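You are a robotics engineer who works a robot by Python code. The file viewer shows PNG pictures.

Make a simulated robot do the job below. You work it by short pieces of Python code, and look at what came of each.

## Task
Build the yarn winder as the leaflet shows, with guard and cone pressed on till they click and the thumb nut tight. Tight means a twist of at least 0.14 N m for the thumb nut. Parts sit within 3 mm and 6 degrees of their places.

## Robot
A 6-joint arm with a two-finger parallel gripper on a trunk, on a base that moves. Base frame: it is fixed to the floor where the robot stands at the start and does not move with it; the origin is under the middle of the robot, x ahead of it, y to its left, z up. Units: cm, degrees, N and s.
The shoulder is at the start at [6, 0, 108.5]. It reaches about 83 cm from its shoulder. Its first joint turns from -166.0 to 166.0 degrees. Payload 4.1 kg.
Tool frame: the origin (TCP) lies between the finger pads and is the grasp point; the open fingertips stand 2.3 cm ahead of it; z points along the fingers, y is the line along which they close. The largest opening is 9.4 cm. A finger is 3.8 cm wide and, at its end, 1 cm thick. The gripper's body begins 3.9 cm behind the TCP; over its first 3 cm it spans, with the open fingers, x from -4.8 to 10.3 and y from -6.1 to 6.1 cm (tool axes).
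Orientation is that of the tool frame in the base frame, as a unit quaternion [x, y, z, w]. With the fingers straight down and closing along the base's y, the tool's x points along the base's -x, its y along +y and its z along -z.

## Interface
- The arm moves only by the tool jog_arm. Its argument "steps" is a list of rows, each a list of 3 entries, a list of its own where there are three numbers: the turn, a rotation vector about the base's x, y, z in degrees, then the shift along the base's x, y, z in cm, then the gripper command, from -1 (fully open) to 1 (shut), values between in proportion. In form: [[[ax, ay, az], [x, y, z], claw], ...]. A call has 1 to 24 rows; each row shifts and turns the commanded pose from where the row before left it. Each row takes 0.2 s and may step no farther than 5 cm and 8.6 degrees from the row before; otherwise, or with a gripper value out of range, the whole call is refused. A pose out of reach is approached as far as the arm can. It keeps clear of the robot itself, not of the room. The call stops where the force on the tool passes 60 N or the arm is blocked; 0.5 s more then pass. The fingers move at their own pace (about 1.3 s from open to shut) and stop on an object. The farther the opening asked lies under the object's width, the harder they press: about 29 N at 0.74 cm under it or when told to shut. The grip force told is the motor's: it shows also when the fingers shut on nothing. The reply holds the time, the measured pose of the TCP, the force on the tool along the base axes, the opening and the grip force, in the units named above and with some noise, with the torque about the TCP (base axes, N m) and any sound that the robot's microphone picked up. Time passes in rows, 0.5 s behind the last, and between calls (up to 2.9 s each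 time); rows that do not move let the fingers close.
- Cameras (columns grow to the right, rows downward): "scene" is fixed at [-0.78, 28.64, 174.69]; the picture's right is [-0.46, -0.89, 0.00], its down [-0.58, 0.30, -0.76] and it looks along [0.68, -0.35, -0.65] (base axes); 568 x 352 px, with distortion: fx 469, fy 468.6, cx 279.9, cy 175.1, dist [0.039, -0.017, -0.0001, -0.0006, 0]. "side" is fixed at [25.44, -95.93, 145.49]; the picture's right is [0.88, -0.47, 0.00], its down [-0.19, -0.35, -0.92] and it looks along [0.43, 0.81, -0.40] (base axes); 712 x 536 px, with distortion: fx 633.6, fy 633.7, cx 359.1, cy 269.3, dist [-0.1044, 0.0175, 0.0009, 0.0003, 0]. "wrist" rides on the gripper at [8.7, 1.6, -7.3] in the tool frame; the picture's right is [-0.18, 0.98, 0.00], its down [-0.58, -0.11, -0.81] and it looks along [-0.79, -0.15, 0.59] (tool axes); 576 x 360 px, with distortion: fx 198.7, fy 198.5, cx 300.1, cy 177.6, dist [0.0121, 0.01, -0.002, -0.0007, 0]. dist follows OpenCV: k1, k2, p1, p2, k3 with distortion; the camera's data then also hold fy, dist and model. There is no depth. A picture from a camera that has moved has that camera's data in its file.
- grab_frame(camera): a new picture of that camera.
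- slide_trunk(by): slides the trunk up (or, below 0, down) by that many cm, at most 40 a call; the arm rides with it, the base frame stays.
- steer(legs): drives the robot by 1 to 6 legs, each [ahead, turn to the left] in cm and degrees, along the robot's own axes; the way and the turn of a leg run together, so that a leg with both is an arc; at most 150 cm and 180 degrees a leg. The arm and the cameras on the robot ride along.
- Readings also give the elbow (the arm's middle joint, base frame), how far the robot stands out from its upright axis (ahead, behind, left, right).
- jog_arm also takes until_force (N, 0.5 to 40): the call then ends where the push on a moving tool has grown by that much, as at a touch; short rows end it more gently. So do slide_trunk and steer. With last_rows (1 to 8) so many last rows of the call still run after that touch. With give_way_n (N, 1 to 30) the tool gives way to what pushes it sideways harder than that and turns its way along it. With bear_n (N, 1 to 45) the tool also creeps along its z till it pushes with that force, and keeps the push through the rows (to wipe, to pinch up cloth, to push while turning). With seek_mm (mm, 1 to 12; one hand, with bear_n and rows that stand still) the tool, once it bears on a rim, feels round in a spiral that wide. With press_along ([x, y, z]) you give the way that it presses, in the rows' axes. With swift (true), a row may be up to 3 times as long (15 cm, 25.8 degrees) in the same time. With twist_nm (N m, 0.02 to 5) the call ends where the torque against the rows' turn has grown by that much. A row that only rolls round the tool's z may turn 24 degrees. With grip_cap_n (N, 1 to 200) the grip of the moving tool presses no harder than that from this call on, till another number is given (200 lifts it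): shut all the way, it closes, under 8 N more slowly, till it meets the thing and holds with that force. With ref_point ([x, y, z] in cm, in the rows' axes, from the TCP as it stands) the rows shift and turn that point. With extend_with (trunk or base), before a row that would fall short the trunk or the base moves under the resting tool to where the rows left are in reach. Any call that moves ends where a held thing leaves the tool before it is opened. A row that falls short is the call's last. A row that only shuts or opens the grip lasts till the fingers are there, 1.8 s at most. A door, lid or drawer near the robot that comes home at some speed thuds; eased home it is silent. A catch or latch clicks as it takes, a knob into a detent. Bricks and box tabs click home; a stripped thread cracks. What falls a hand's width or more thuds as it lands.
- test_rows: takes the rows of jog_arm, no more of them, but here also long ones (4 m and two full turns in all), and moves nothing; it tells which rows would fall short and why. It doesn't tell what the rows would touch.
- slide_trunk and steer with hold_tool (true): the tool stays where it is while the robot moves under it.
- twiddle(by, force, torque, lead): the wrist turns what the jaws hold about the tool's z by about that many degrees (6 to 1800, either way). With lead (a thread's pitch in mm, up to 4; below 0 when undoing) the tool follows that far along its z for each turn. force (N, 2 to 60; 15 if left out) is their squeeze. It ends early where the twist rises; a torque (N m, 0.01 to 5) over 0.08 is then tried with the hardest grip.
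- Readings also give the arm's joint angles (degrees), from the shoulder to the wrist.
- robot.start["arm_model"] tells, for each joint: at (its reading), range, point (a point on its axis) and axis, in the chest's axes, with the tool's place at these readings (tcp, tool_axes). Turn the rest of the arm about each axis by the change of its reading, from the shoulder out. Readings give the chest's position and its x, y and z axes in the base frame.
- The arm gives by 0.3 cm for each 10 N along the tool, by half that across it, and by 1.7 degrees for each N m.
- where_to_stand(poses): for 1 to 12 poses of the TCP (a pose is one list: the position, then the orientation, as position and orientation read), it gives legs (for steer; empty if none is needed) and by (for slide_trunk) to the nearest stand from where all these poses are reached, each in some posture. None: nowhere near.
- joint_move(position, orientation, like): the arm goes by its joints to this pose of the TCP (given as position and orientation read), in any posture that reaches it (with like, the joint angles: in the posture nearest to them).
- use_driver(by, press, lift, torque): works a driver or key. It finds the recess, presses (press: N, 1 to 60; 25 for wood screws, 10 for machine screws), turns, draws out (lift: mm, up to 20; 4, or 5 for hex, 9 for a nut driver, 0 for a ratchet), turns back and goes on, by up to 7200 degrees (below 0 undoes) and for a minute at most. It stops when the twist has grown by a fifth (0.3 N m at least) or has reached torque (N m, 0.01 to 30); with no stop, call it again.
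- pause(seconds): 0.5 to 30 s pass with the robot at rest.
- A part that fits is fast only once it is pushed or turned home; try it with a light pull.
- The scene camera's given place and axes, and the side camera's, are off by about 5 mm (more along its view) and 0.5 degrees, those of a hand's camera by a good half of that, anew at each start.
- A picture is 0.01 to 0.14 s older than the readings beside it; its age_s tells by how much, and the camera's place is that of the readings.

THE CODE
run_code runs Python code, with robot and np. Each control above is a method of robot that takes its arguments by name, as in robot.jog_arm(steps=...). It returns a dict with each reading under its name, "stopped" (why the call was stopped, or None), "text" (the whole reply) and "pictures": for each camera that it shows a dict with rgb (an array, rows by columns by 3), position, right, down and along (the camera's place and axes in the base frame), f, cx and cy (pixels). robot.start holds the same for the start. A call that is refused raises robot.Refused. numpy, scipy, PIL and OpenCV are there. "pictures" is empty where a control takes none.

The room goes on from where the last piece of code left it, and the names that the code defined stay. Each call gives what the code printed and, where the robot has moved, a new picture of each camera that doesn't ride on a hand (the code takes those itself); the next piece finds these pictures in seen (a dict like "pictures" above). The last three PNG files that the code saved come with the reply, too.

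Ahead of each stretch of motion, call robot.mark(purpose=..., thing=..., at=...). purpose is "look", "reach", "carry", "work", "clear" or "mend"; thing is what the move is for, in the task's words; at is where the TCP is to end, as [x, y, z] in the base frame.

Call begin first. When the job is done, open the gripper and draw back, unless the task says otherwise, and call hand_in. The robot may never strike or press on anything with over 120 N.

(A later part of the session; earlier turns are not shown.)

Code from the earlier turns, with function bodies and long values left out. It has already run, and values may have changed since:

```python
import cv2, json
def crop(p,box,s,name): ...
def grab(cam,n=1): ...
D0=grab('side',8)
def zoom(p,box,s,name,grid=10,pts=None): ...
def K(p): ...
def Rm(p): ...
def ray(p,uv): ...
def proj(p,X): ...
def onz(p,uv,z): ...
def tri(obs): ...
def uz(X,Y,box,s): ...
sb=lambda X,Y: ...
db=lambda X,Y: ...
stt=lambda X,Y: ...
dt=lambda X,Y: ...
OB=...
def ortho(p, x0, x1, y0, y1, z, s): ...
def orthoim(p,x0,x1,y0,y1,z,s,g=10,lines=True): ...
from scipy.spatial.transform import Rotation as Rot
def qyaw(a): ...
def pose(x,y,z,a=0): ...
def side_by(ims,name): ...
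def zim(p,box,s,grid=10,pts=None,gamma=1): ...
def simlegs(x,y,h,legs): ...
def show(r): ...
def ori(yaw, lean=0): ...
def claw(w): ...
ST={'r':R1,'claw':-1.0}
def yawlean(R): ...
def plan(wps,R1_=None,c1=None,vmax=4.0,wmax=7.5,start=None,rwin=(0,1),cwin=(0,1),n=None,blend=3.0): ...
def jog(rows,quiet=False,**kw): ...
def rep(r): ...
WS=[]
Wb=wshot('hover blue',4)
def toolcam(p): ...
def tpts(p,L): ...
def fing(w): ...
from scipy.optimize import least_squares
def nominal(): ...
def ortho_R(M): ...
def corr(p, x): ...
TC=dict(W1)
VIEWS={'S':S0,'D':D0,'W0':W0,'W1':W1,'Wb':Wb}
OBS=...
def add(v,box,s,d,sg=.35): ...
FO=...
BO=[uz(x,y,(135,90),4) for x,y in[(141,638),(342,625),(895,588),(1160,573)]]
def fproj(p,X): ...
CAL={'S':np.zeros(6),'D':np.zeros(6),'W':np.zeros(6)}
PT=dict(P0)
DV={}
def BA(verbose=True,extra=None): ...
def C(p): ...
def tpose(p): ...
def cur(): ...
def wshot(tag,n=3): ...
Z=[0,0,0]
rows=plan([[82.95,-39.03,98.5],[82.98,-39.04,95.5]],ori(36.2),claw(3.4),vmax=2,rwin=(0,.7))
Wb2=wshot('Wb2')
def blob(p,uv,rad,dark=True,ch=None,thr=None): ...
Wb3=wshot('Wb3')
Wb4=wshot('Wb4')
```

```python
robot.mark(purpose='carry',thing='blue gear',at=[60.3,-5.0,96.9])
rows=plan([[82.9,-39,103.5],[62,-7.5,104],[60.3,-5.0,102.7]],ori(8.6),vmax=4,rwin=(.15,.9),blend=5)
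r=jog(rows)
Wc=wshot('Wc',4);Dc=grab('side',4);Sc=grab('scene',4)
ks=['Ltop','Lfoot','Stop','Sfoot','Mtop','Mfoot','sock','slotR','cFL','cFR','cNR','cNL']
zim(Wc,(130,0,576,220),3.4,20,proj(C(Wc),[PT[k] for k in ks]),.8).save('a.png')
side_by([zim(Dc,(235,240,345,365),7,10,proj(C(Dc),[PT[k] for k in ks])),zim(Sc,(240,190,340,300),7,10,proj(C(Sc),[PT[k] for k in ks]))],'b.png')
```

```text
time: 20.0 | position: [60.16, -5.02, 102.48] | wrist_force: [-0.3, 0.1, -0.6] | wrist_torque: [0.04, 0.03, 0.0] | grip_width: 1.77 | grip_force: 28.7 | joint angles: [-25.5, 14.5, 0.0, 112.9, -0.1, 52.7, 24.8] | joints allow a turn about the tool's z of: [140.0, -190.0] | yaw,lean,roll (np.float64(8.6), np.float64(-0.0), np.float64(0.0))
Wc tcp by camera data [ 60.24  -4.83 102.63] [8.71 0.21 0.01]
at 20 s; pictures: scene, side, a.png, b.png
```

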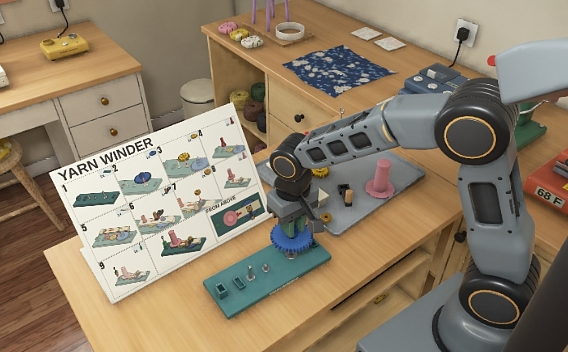

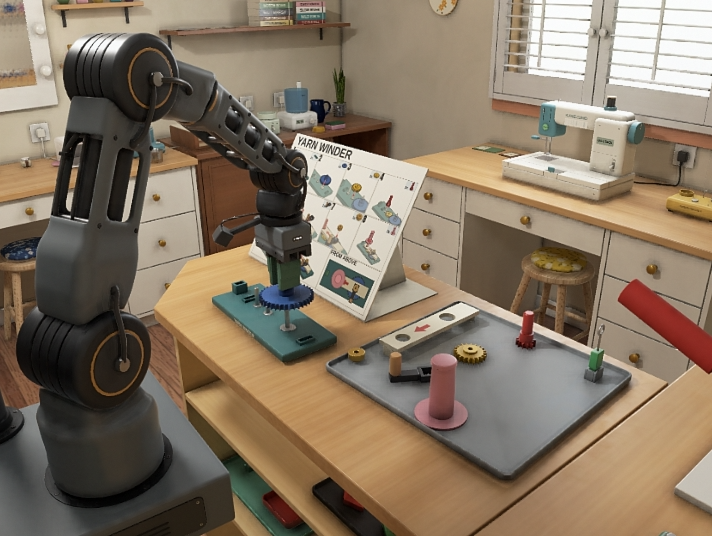

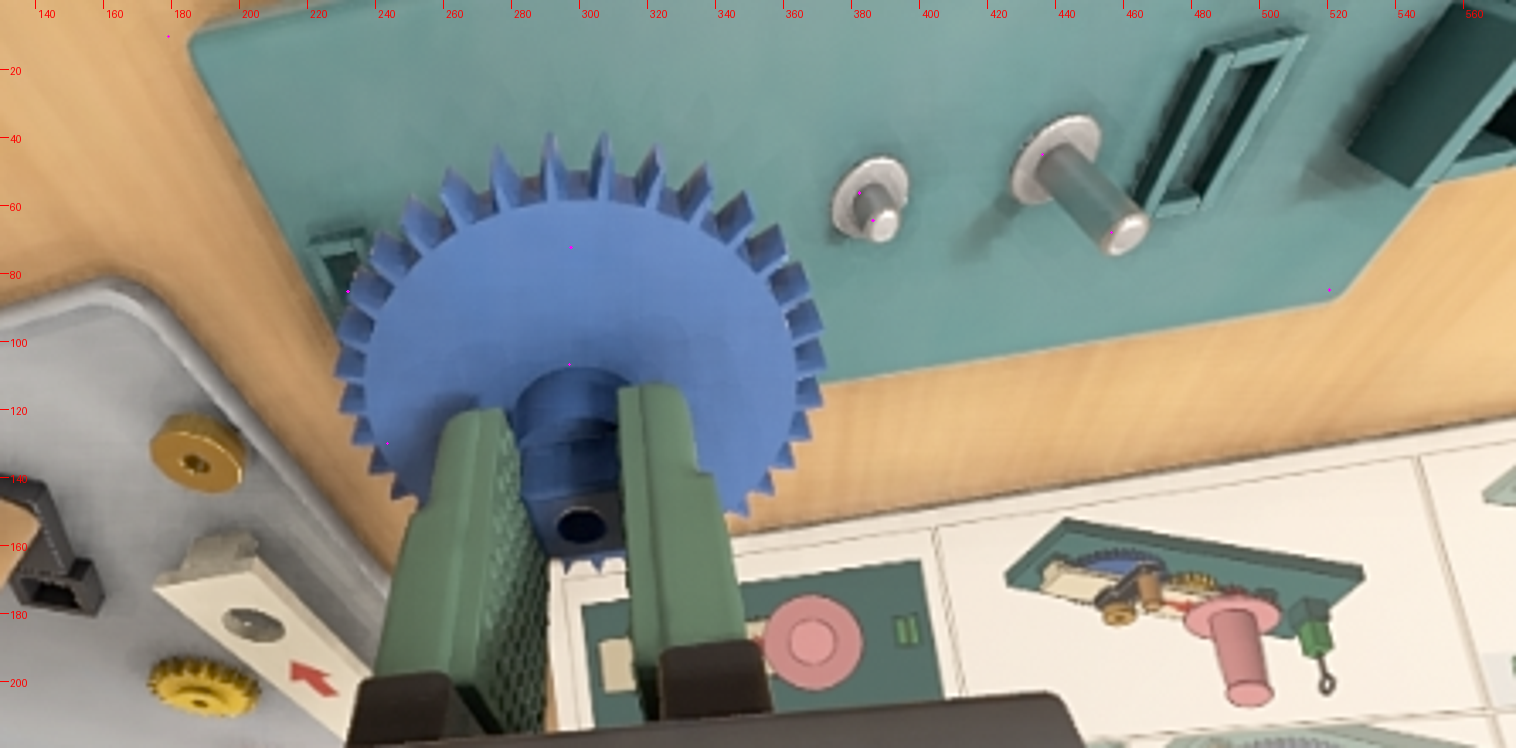

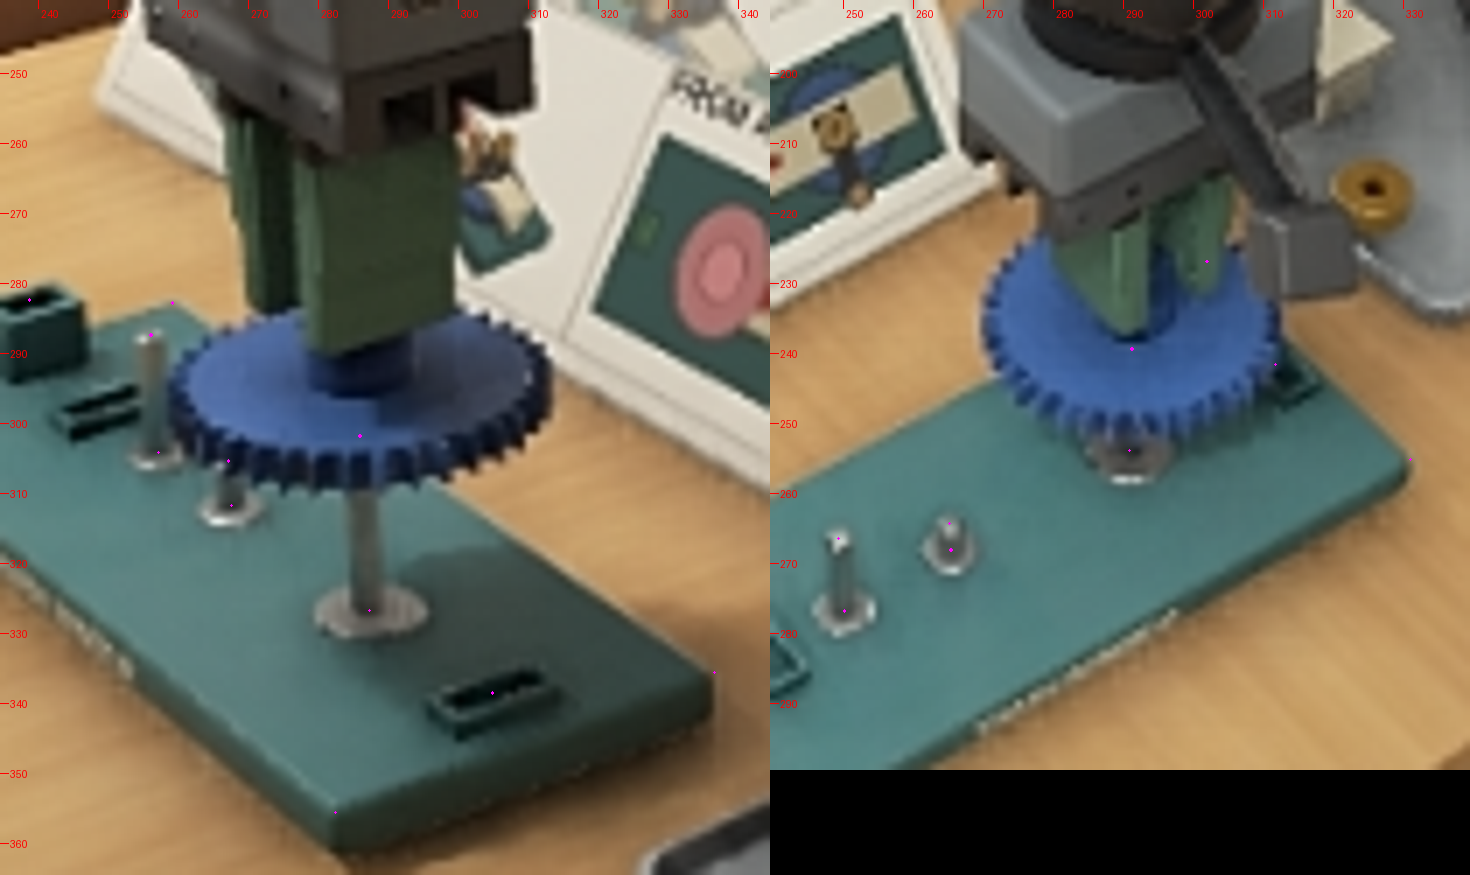

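```python
zim(Wc,(365,0,576,100),7,10,None,1).save('a.png')
zim(Wc,(125,0,255,215),6,10,None,.9).save('b.png')
```

```text
at 20 s; pictures: a.png, b.png
```

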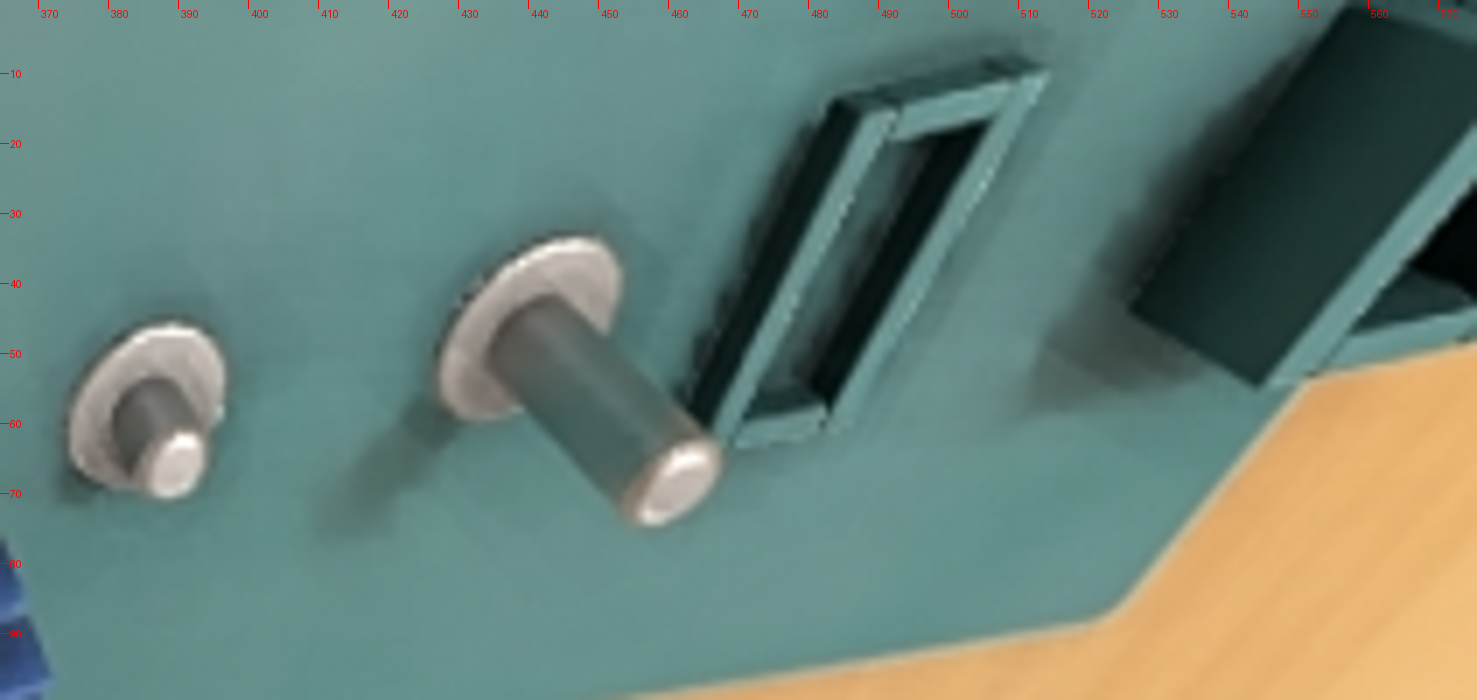

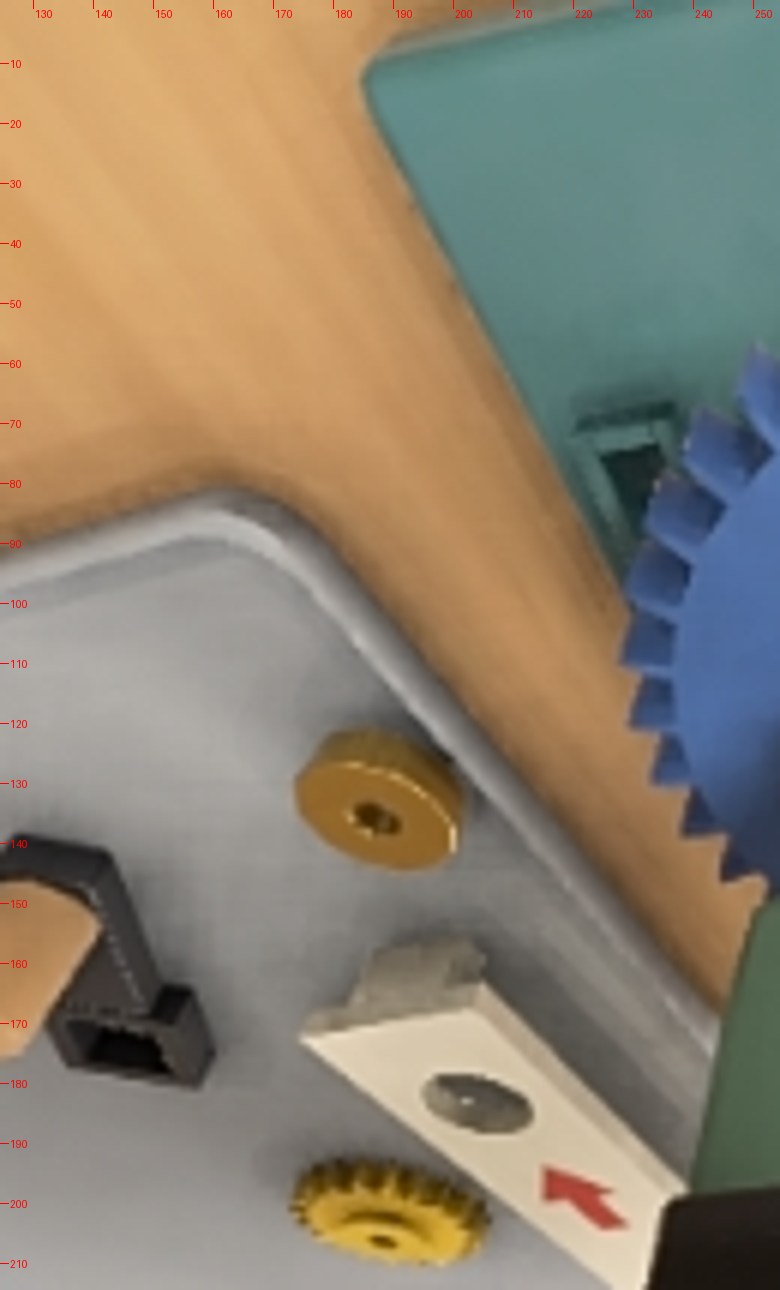

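```python
add('Wc',(365,0),7,dict(Sfoot=(148,408),Stop=(174,466),Mfoot=(531,332),Mtop=(676,485),cFL=(1113,617,1.2)))
add('Wc',(125,0),6,dict(nuttop=(376,819),gh2=(478,1103,.5),yeltop=(381,1241),g3=(299,1040,.8),g4=(473,1007,.8)))
OBS.append(('Wb2','bluetop',np.array([301.88,154.15]),.3))
add('Wb2',(200,30),6,{})
FO+=[(1,-1,3.87,uz(356,557,(200,30),6)),(-1,-1,3.87,uz(463,795,(200,30),6)),(1,1,3.87,uz(792,488,(200,30),6)),
     (1,-1,1.77,uz(466,538,(200,30),6)),(1,1,1.77,uz(668,506,(200,30),6))]
# drop the rounded corners' strong weight
OBS[:]=[(o[0],o[1],o[2],max(o[3],1.2) if o[1] in('cFL','cFR','cNR','cNL') else o[3]) for o in OBS]
import inspect
def BA(verbose=True,extra=None,sp=.12,sr=.1):
    names=sorted({o[1] for o in OBS});wv=[v for v in VIEWS if v[0]=='W' and any(o[0]==v for o in OBS)]
    for n in names:
        if n not in PT: PT[n]=tri([(VIEWS[o[0]],o[2]) for o in OBS if o[1]==n])[0]
    x0=np.r_[CAL['S'],CAL['D'],CAL['W'],1.9,0.05,2.3,2.3,-4.7,2.3,4.2,np.concatenate([DV.get(v,np.zeros(6)) for v in wv]),np.concatenate([PT[n] for n in names])]
    byv={v:[o for o in OBS if o[0]==v] for v in VIEWS}
    mid={v:ortho_R(Rm(VIEWS[v]))@(VIEWS[v]['tcp']-tpose(VIEWS[v])[0])/2 for v in wv}
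    m0=np.concatenate([np.r_[mid[v],0,0,0] for v in wv])
    def un(x):
        cams={}
        for v in VIEWS:
            if v[0]=='W':
                if v in wv: i=wv.index(v);cams[v]=corr(VIEWS[v],x[12:18]+x[25+6*i:31+6*i])
            else: cams[v]=corr(VIEWS[v],x[0:6] if v[0]=='S' else x[6:12])
        return cams,dict(zip(names,x[25+6*len(wv):].reshape(-1,3)))
    def f(x):
        cams,P=un(x);res=[]
        for v,os_ in byv.items():
            if os_: res.append(((fproj(cams[v],np.array([P[o[1]] for o in os_]))-np.array([o[2] for o in os_]))/np.array([o[3] for o in os_])[:,None]).ravel())
        tc=corr(TC,x[12:18]);a,d,zt,xb,zb,y1,y2=x[18:25]
        res.append(((fproj(tc,np.array([[sx*a,sy*(w/2+d),zt] for sx,sy,w,_ in FO]))-np.array([o[3] for o in FO]))/.7).ravel())
        res.append(((fproj(tc,np.array([[xb,y,zb] for y in(-y2,-y1,y1,y2)]))-np.array(BO))/.5).ravel())
        pr=np.array([.5,.5,.8,.5,.5,.5])
        res+=[x[0:6]/pr,x[6:12]/pr,x[12:18]/np.array([.3,.3,.4,.3,.3,.3]),(x[18:23]-[1.9,0.05,2.3,2.3,-4.7])/[.1,.1,.1,.3,.5],(x[25:25+6*len(wv)]-m0)/np.tile([sp,sp,sp,sr,sr,sr],len(wv))]
        if extra: res.append(extra(P))
        return np.concatenate(res)
    s=least_squares(f,x0,loss='soft_l1',f_scale=2);x=s.x
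    sd=np.sqrt(np.diag(np.linalg.inv(s.jac.T@s.jac)))
    CAL['S'],CAL['D'],CAL['W']=x[0:6],x[6:12],x[12:18];cams,P=un(x);PT.update(P);CAMS.update(cams)
    for i,v in enumerate(wv):DV[v]=x[25+6*i:31+6*i]
    if verbose:
        print('cost',s.cost,'S',x[:6],'D',x[6:12]);print('W',x[12:18],'sd',sd[12:18],'fing',x[18:25],'cam in tool',corr(TC,x[12:18])['position'])
        for v in byv:
            if not byv[v]: continue
            if v in wv: print(v,'fit-cam',DV[v][:3]@Rm(VIEWS[v]),'read-cam',VIEWS[v]['tcp']-tpose(VIEWS[v])[0],'rot',DV[v][3:],end=' ')
            print(v,[(o[1],np.round(fproj(cams[v],P[o[1]])[0]-o[2],1).tolist()) for o in byv[v] if np.abs(fproj(cams[v],P[o[1]])[0]-o[2]).max()>2*o[3]])
    return dict(zip(names,sd[25+6*len(wv):].reshape(-1,3)))
CAMS={}
def geo(P):
    a=P['Mfoot']-P['Lfoot'];a=a/np.linalg.norm(a);s=P['Sfoot']-P['Lfoot']
    return np.r_[[(P[k+'top']-P[k+'foot'])[:2] for k in 'LSM']].ravel().tolist().__class__(np.r_[np.ravel([(P[k+'top']-P[k+'foot'])[:2] for k in 'LSM'])/.02,np.cross(a,s)/.02,(P['Mfoot'][2]-P['Lfoot'][2])/.03])
sd=BA(extra=geo)
for k in['bluetop','yeltop','nuttop','Ltop','Lfoot','Sfoot','Stop','Mfoot','Mtop','slotR','sock']:print(k,PT[k],sd[k])
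print(np.linalg.norm(PT['Sfoot']-PT['Lfoot']),np.linalg.norm(PT['Mfoot']-PT['Lfoot']),np.degrees(np.arctan2(*(PT['Mfoot']-PT['Lfoot'])[[1,0]]))-90)
def TCc(): return corr(TC,CAL['W'])
def true_tool(cam):
    tc=TCc();R=ortho_R(Rm(cam)).T@Rm(tc);return cam['position']-R@tc['position'],Rot.from_matrix(R)
t2,R2=true_tool(CAMS['Wb2']);h2=R2.inv().apply(PT['bluetop']-t2);print('hole in tool before closing',h2)
h=onz(TCc(),blob(Wc,(300.8,154.3),9),h2[2]);print('hole in tool',h,blob(Wc,(300.8,154.3),9))
t,R=true_tool(CAMS['Wc']);print(t,yawlean(R),'gear bottom centre',t+R.apply(h+[0,0,3.7]),'post',PT['Ltop'])
```

```text
cost 28.68156510228959 S [-0.03  0.08  0.13  0.11 -0.22 -0.01] D [ 0.11  0.24 -0.73  0.02  0.2   0.27]
W [ 0.03 -0.29  0.5  -0.29  0.35  0.07] sd [0.03 0.08 0.11 0.14 0.11 0.1 ] fing [ 1.79  0.06  2.25  2.49 -4.77  2.18  3.97] cam in tool [ 8.42  1.54 -6.78]
S []
D []
W0 fit-cam [-0.05  0.02  0.03] read-cam [-0.1  -0.02 -0.02] rot [-0.04  0.03  0.02] W0 [('yeltop', [0.0, 0.7])]
W1 fit-cam [0.02 0.1  0.03] read-cam [-0.01  0.05  0.04] rot [-0.03  0.03 -0.03] W1 []
Wb fit-cam [ 0.02  0.03 -0.01] read-cam [ 0.03  0.1  -0.02] rot [ 0.01 -0.    0.01] Wb []
Wb2 fit-cam [ 0.04 -0.12 -0.05] read-cam [ 0.05 -0.23 -0.11] rot [-0. -0. -0.] Wb2 []
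Wc fit-cam [-0.08 -0.16 -0.13] read-cam [-0.08 -0.19 -0.15] rot [ 0.04 -0.03  0.02] Wc []
bluetop [ 83.06 -38.99  94.22] [0.14 0.09 0.18]
yeltop [ 83.81 -26.27  91.96] [0.12 0.1  0.17]
nuttop [ 66.93 -18.06  91.98] [0.11 0.09 0.15]
Ltop [60.33 -4.92 96.76] [0.11 0.11 0.16]
Lfoot [60.33 -4.92 91.91] [0.11 0.11 0.17]
Sfoot [59.3   2.   91.91] [0.11 0.12 0.17]
Stop [59.31  1.99 93.23] [0.11 0.12 0.17]
Mfoot [58.72  5.96 91.91] [0.12 0.13 0.17]
Mtop [58.72  5.96 95.35] [0.12 0.13 0.17]
slotR [ 61.11 -10.78  92.26] [0.12 0.12 0.17]
sock [57.61 12.98 93.79] [0.14 0.15 0.19]
6.998912499535184 11.004543759146975 8.44314829723811
hole in tool before closing [-0.17  0.09  1.27]
hole in tool [-0.2   0.02  1.27] [300.82 154.7 ]
[ 60.16  -5.   102.5 ] (np.float64(8.68), np.float64(0.18), np.float64(0.01)) gear bottom centre [60.37 -4.94 97.53] post [60.33 -4.92 96.76]
at 20 s; pictures: none, as the robot has not moved
```

```python
def down(dzs,dxy=(0,0),rot=0,nfirst=2,c=None):
    c=ST['claw'] if c is None else c
    return [[[0,0,rot/nfirst if i<nfirst else 0],[dxy[0]/nfirst if i<nfirst else 0,dxy[1]/nfirst if i<nfirst else 0,-d],c] for i,d in enumerate(dzs)]
rows=down([.3,.25,.15,.15,.15,.2,.3,.45,.5,.5,.5,.5,.5,.4,.3,.2,.15,.12,.12,.12],(-.04,.02))
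print(sum(x[1][2] for x in rows))
r=jog(rows,until_force=4)
Wc2=wshot('Wc2',4);Dc=grab('side',4)
zim(Wc2,(130,20,576,240),3.4,20,None,.8).save('a.png')
zim(Dc,(235,255,345,365),8,10).save('b.png')
```

```text
-5.86
time: 21.6 | position: [60.31, -5.05, 101.97] | wrist_force: [-0.6, -0.2, 0.4] | wrist_torque: [-0.03, 0.0, -0.01] | grip_width: 1.77 | grip_force: 28.7 | joint angles: [-25.3, 15.2, 0.0, 112.9, -0.1, 51.9, 24.6] | joints allow a turn about the tool's z of: [140.0, -190.0] | stopped in row 5: the force on the tool changed by as much as was asked; the commanded pose now lies on the row's line, as far along as the tool got | yaw,lean,roll (np.float64(8.6), np.float64(-0.0), np.float64(0.0))
Wc2 tcp by camera data [ 60.44  -4.91 102.02] [8.69 0.13 0.04]
at 22 s; pictures: scene, side, a.png, b.png
```

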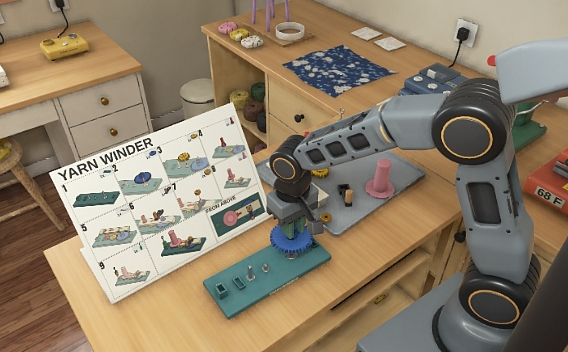

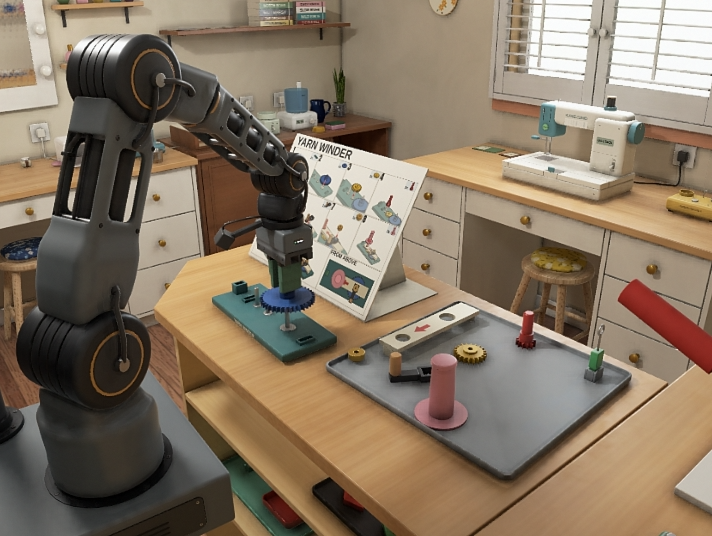

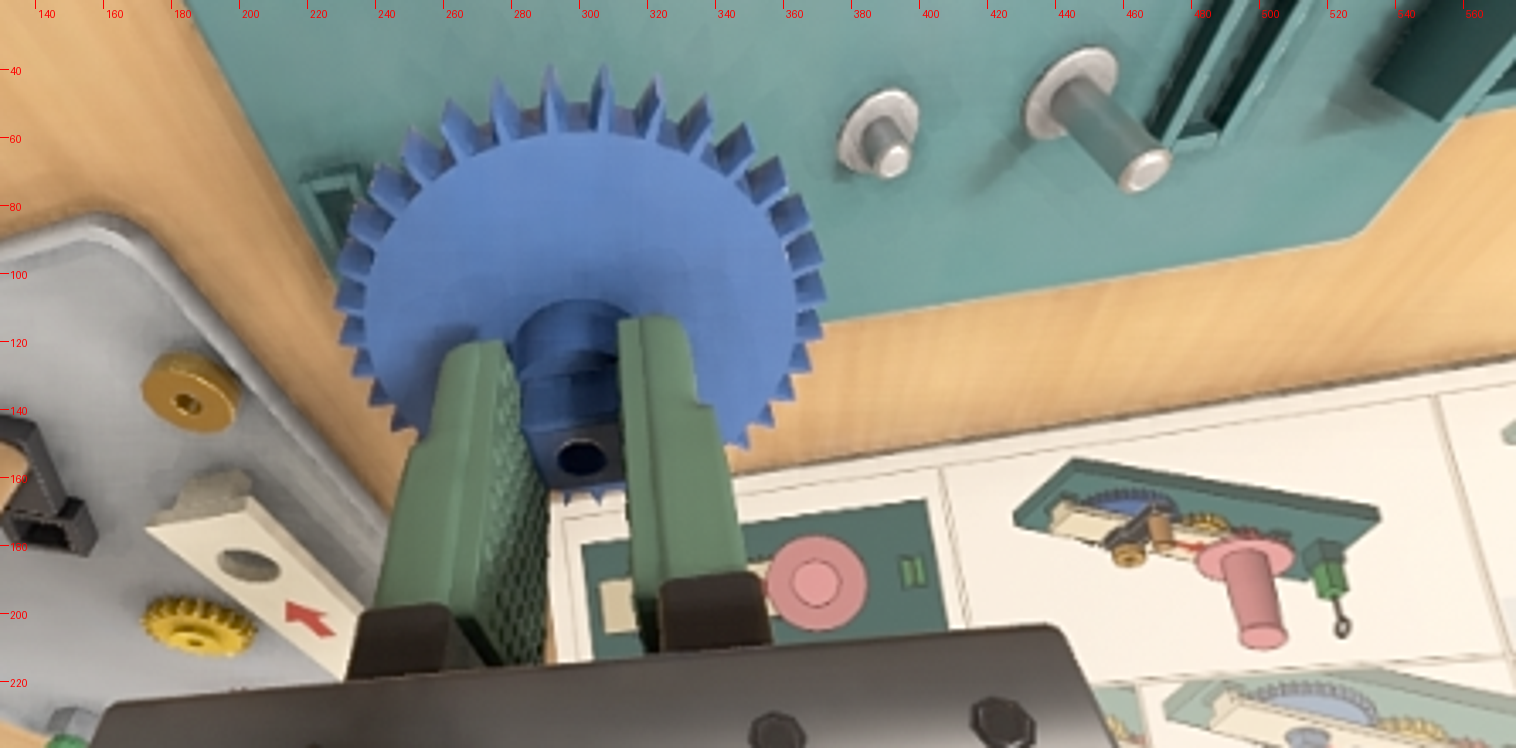

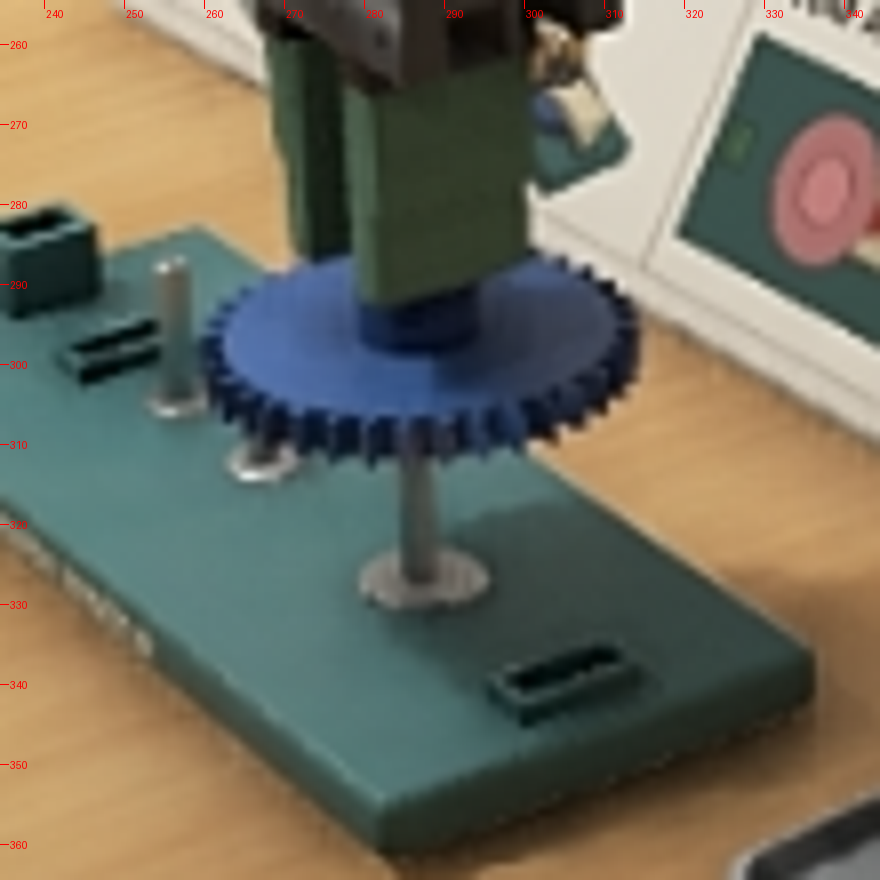

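```python
rows=[[Z,[-.12,.04,.06],1],[Z,[-.10,.04,0],1]]+down([.05,.1,.12,.15,.2,.3,.45,.5,.5,.5,.5,.5,.4,.3,.2,.15,.12,.12,.12,.12])
print(sum(x[1][2] for x in rows))
r=jog(rows,until_force=4)
Wc3=wshot('Wc3',4);Dc=grab('side',4)
zim(Wc3,(130,20,576,240),3.4,20,None,.8).save('a.png')
zim(Dc,(235,255,345,365),8,10).save('b.png')
```

```text
-5.34
time: 26.3 | position: [60.24, -4.92, 96.92] | wrist_force: [-2.6, 1.3, 0.1] | wrist_torque: [0.07, 0.05, -0.01] | grip_width: 1.77 | grip_force: 29.0 | joint angles: [-25.5, 20.4, 0.0, 115.7, 0.0, 44.0, 24.7] | joints allow a turn about the tool's z of: [140.0, -190.0] | stopped in row 21: the force on the tool changed by as much as was asked; the commanded pose now lies on the row's line, as far along as the tool got | yaw,lean,roll (np.float64(8.6), np.float64(-0.0), np.float64(0.0))
Wc3 tcp by camera data [60.15 -4.74 96.95] [8.58 0.08 0.05]
at 26 s; pictures: scene, side, a.png, b.png
```

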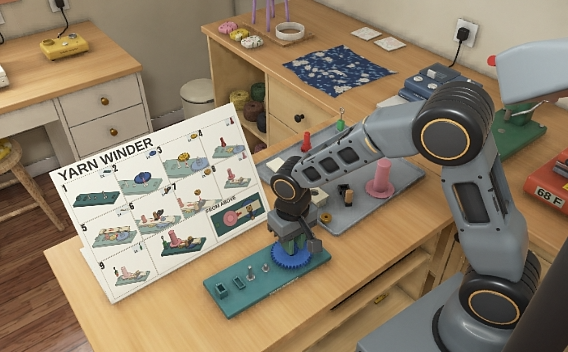

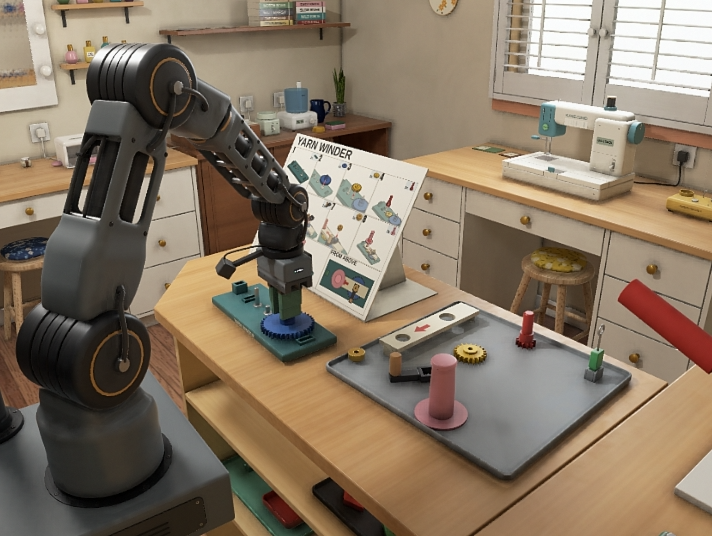

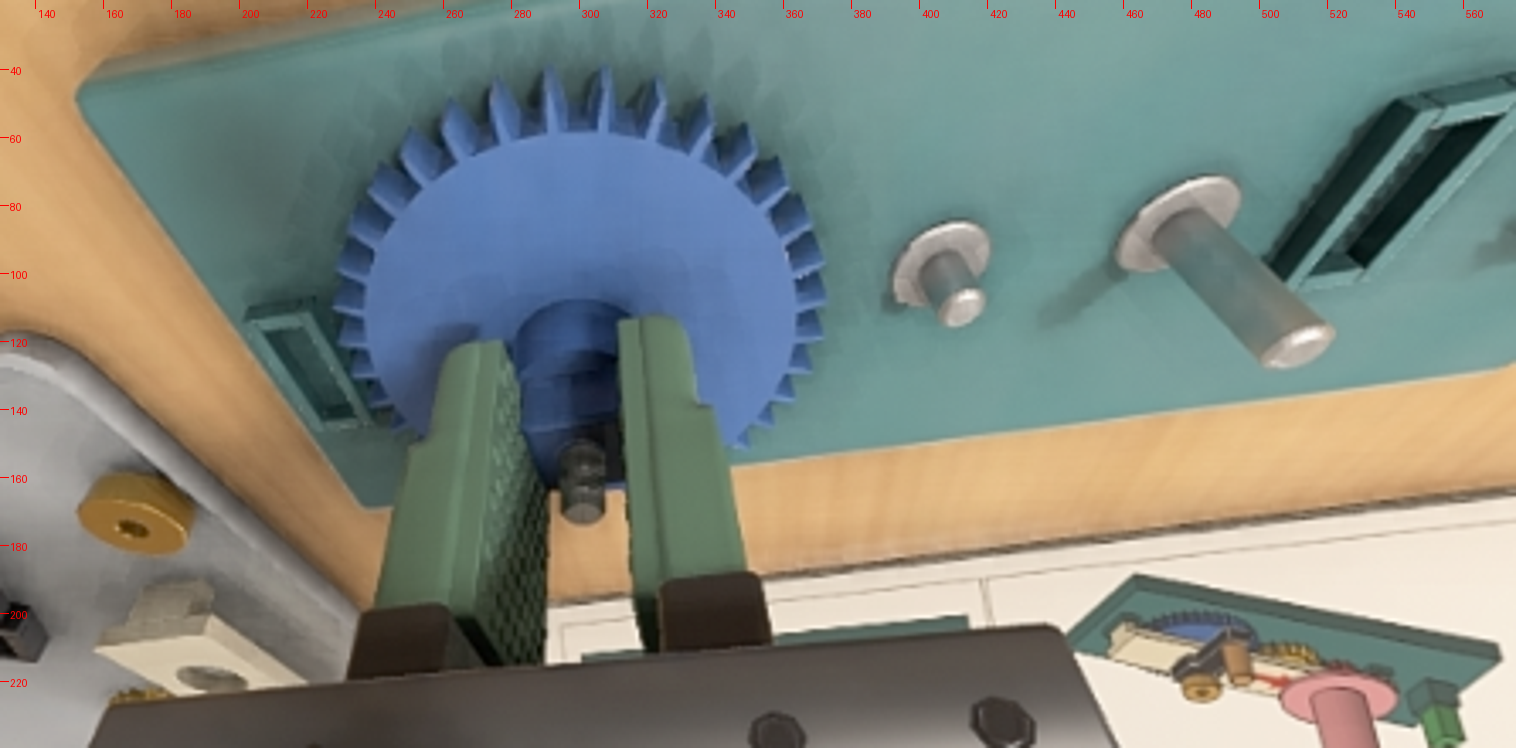

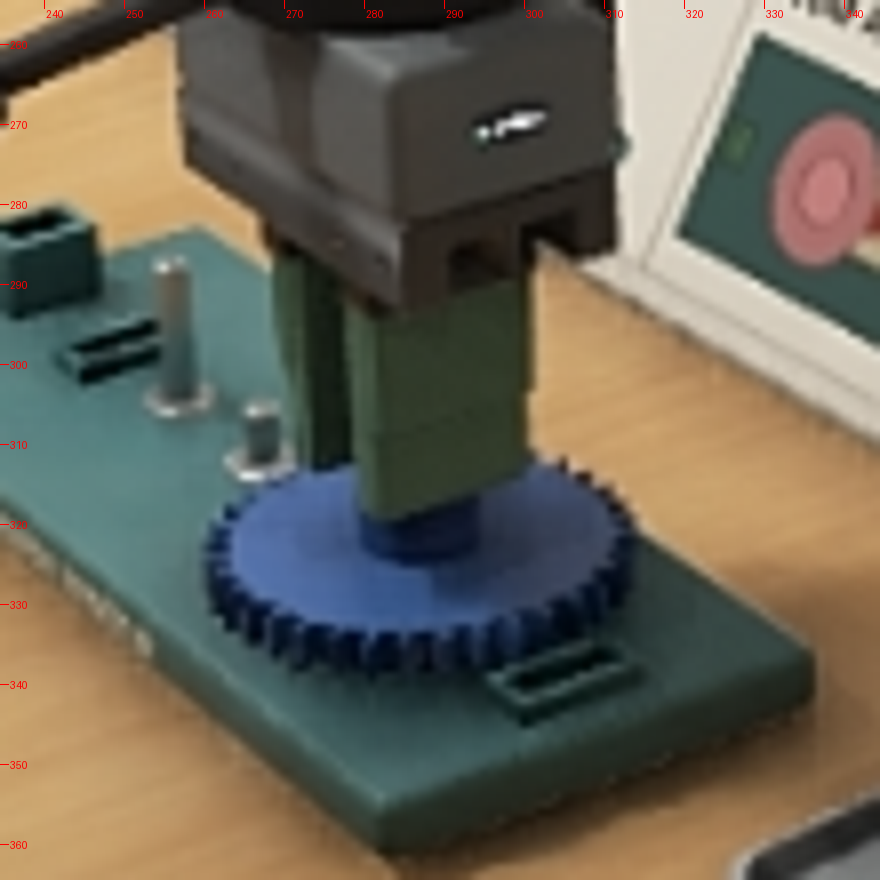

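```python
def polar(p,c,z,r0,r1,nr=40,na=1440):
    a=np.radians(np.arange(na)*360/na);rr=np.linspace(r0,r1,nr)
    X=np.stack([c[0]+rr[:,None]*np.cos(a),c[1]+rr[:,None]*np.sin(a),np.full((nr,na),z)],-1)
    uv=fproj(p,X.reshape(-1,3)).reshape(nr,na,2).astype(np.float32)
    return cv2.remap(p['rgb'],uv[...,0],uv[...,1],cv2.INTER_CUBIC)
def gearpts(c,z,N,ph,r): 
    a=np.radians(ph+np.arange(N)*360/N);return np.c_[c[0]+r*np.cos(a),c[1]+r*np.sin(a),np.full(N,z)]
def gearmask(p,c,z0,z1,N,ph,box,s,rt,rr,wt=.05,wr=.17,R=None):
    m=np.zeros((int((box[3]-box[1])*s),int((box[2]-box[0])*s)),np.uint8)
    def fill(X):
        uv=(fproj(p,X)+.5-box[:2])*s-.5
        cv2.fillConvexPoly(m,cv2.convexHull(np.round(uv*16).astype(np.int32)),255,cv2.LINE_8,4)
    fill(np.r_[gearpts(c,z0,60,0,rr),gearpts(c,z1,60,0,rr)])
    for a in np.radians(ph+np.arange(N)*360/N):
        e=np.array([np.cos(a),np.sin(a)]);t=np.array([-e[1],e[0]])
        q=[np.array(c[:2])+e*r+t*w for r,w in((rr-.05,wr),(rr-.05,-wr),(rt,wt),(rt,-wt))]
        fill(np.array([[*v,z] for v in q for z in(z0,z1)]))
    return cv2.resize(m.astype(np.float32)/255,(box[2]-box[0],box[3]-box[1]),interpolation=cv2.INTER_AREA)
y=PT['yeltop']
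ims=[orthoim(CAMS[v],y[0]-3.5,y[0]+3.5,y[1]-3.5,y[1]+3.5,91.5,100,1,False) for v in('Wb','D')]
side_by(ims,'a.png')
for v in('Wb','D'):
    P=polar(CAMS[v],y,91.5,2.3,2.6).astype(float).mean((0,2));a=np.radians(np.arange(1440)/4)
    for N in(18,19,20,21,22):
        zc=(P-P.mean())@np.exp(1j*N*a);print(v,N,round(abs(zc)/1440,1),round(np.degrees(np.angle(zc))/N%(360/N),1))
```

```text
Wb 18 2.3 9.7
Wb 19 8.2 1.5
Wb 20 11.5 11.5
Wb 21 6.9 3.4
Wb 22 3.0 15.7
D 18 2.4 19.6
D 19 6.5 16.7
D 20 11.8 12.2
D 21 5.0 4.0
D 22 3.6 15.6
at 26 s; pictures: a.png
```

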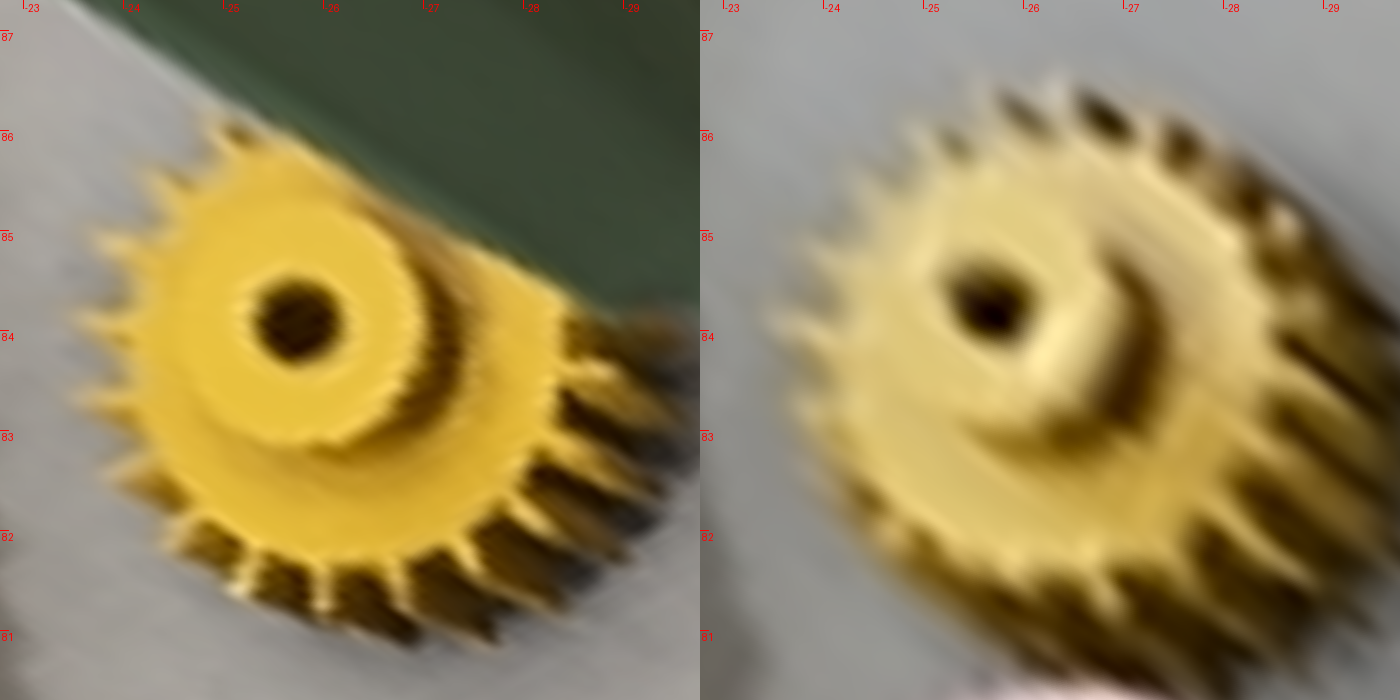

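```python
def cur():
    r=ST['r'];p=robot.grab_frame(camera='wrist')['pictures']['wrist'];a,b=tpose(p)
    return (np.array(r['position'])*.7+a*.3),b
robot.mark(purpose='clear',thing='blue gear',at=[60.2,-4.9,102])
r=jog([[Z,Z,claw(3.6)]],quiet=True)
robot.mark(purpose='reach',thing='yellow gear',at=[83.8,-26.3,93.0])
rows=plan([[60.25,-4.9,102.5],[70,-16,104],[83.8,-26.27,102],[83.8,-26.27,96.8]],ori(56.8),claw(7.0),vmax=4,rwin=(.2,.85),cwin=(.2,.6),blend=4)
print(len(rows));r=jog(rows)
Wy=wshot('Wy',4)
zim(Wy,(130,0,576,240),3.4,20,proj(C(Wy),[PT[k] for k in('yeltop','redtop','gh1','gh2')]),.9).save('a.png')
```

```text
14
time: 30.3 | position: [83.79, -26.09, 96.95] | wrist_force: [0.0, -0.9, 0.2] | wrist_torque: [0.02, 0.0, 0.02] | grip_width: 7.02 | grip_force: 0.1 | joint angles: [6.8, 47.7, 0.0, 69.4, -0.1, 62.9, -55.5] | joints allow a turn about the tool's z of: [220.0, -110.0] | yaw,lean,roll (np.float64(56.46), np.float64(-0.16), np.float64(0.05))
Wy tcp by camera data [ 83.6  -26.17  96.96] [56.54  0.03 -0.05]
at 30 s; pictures: scene, side, a.png
```

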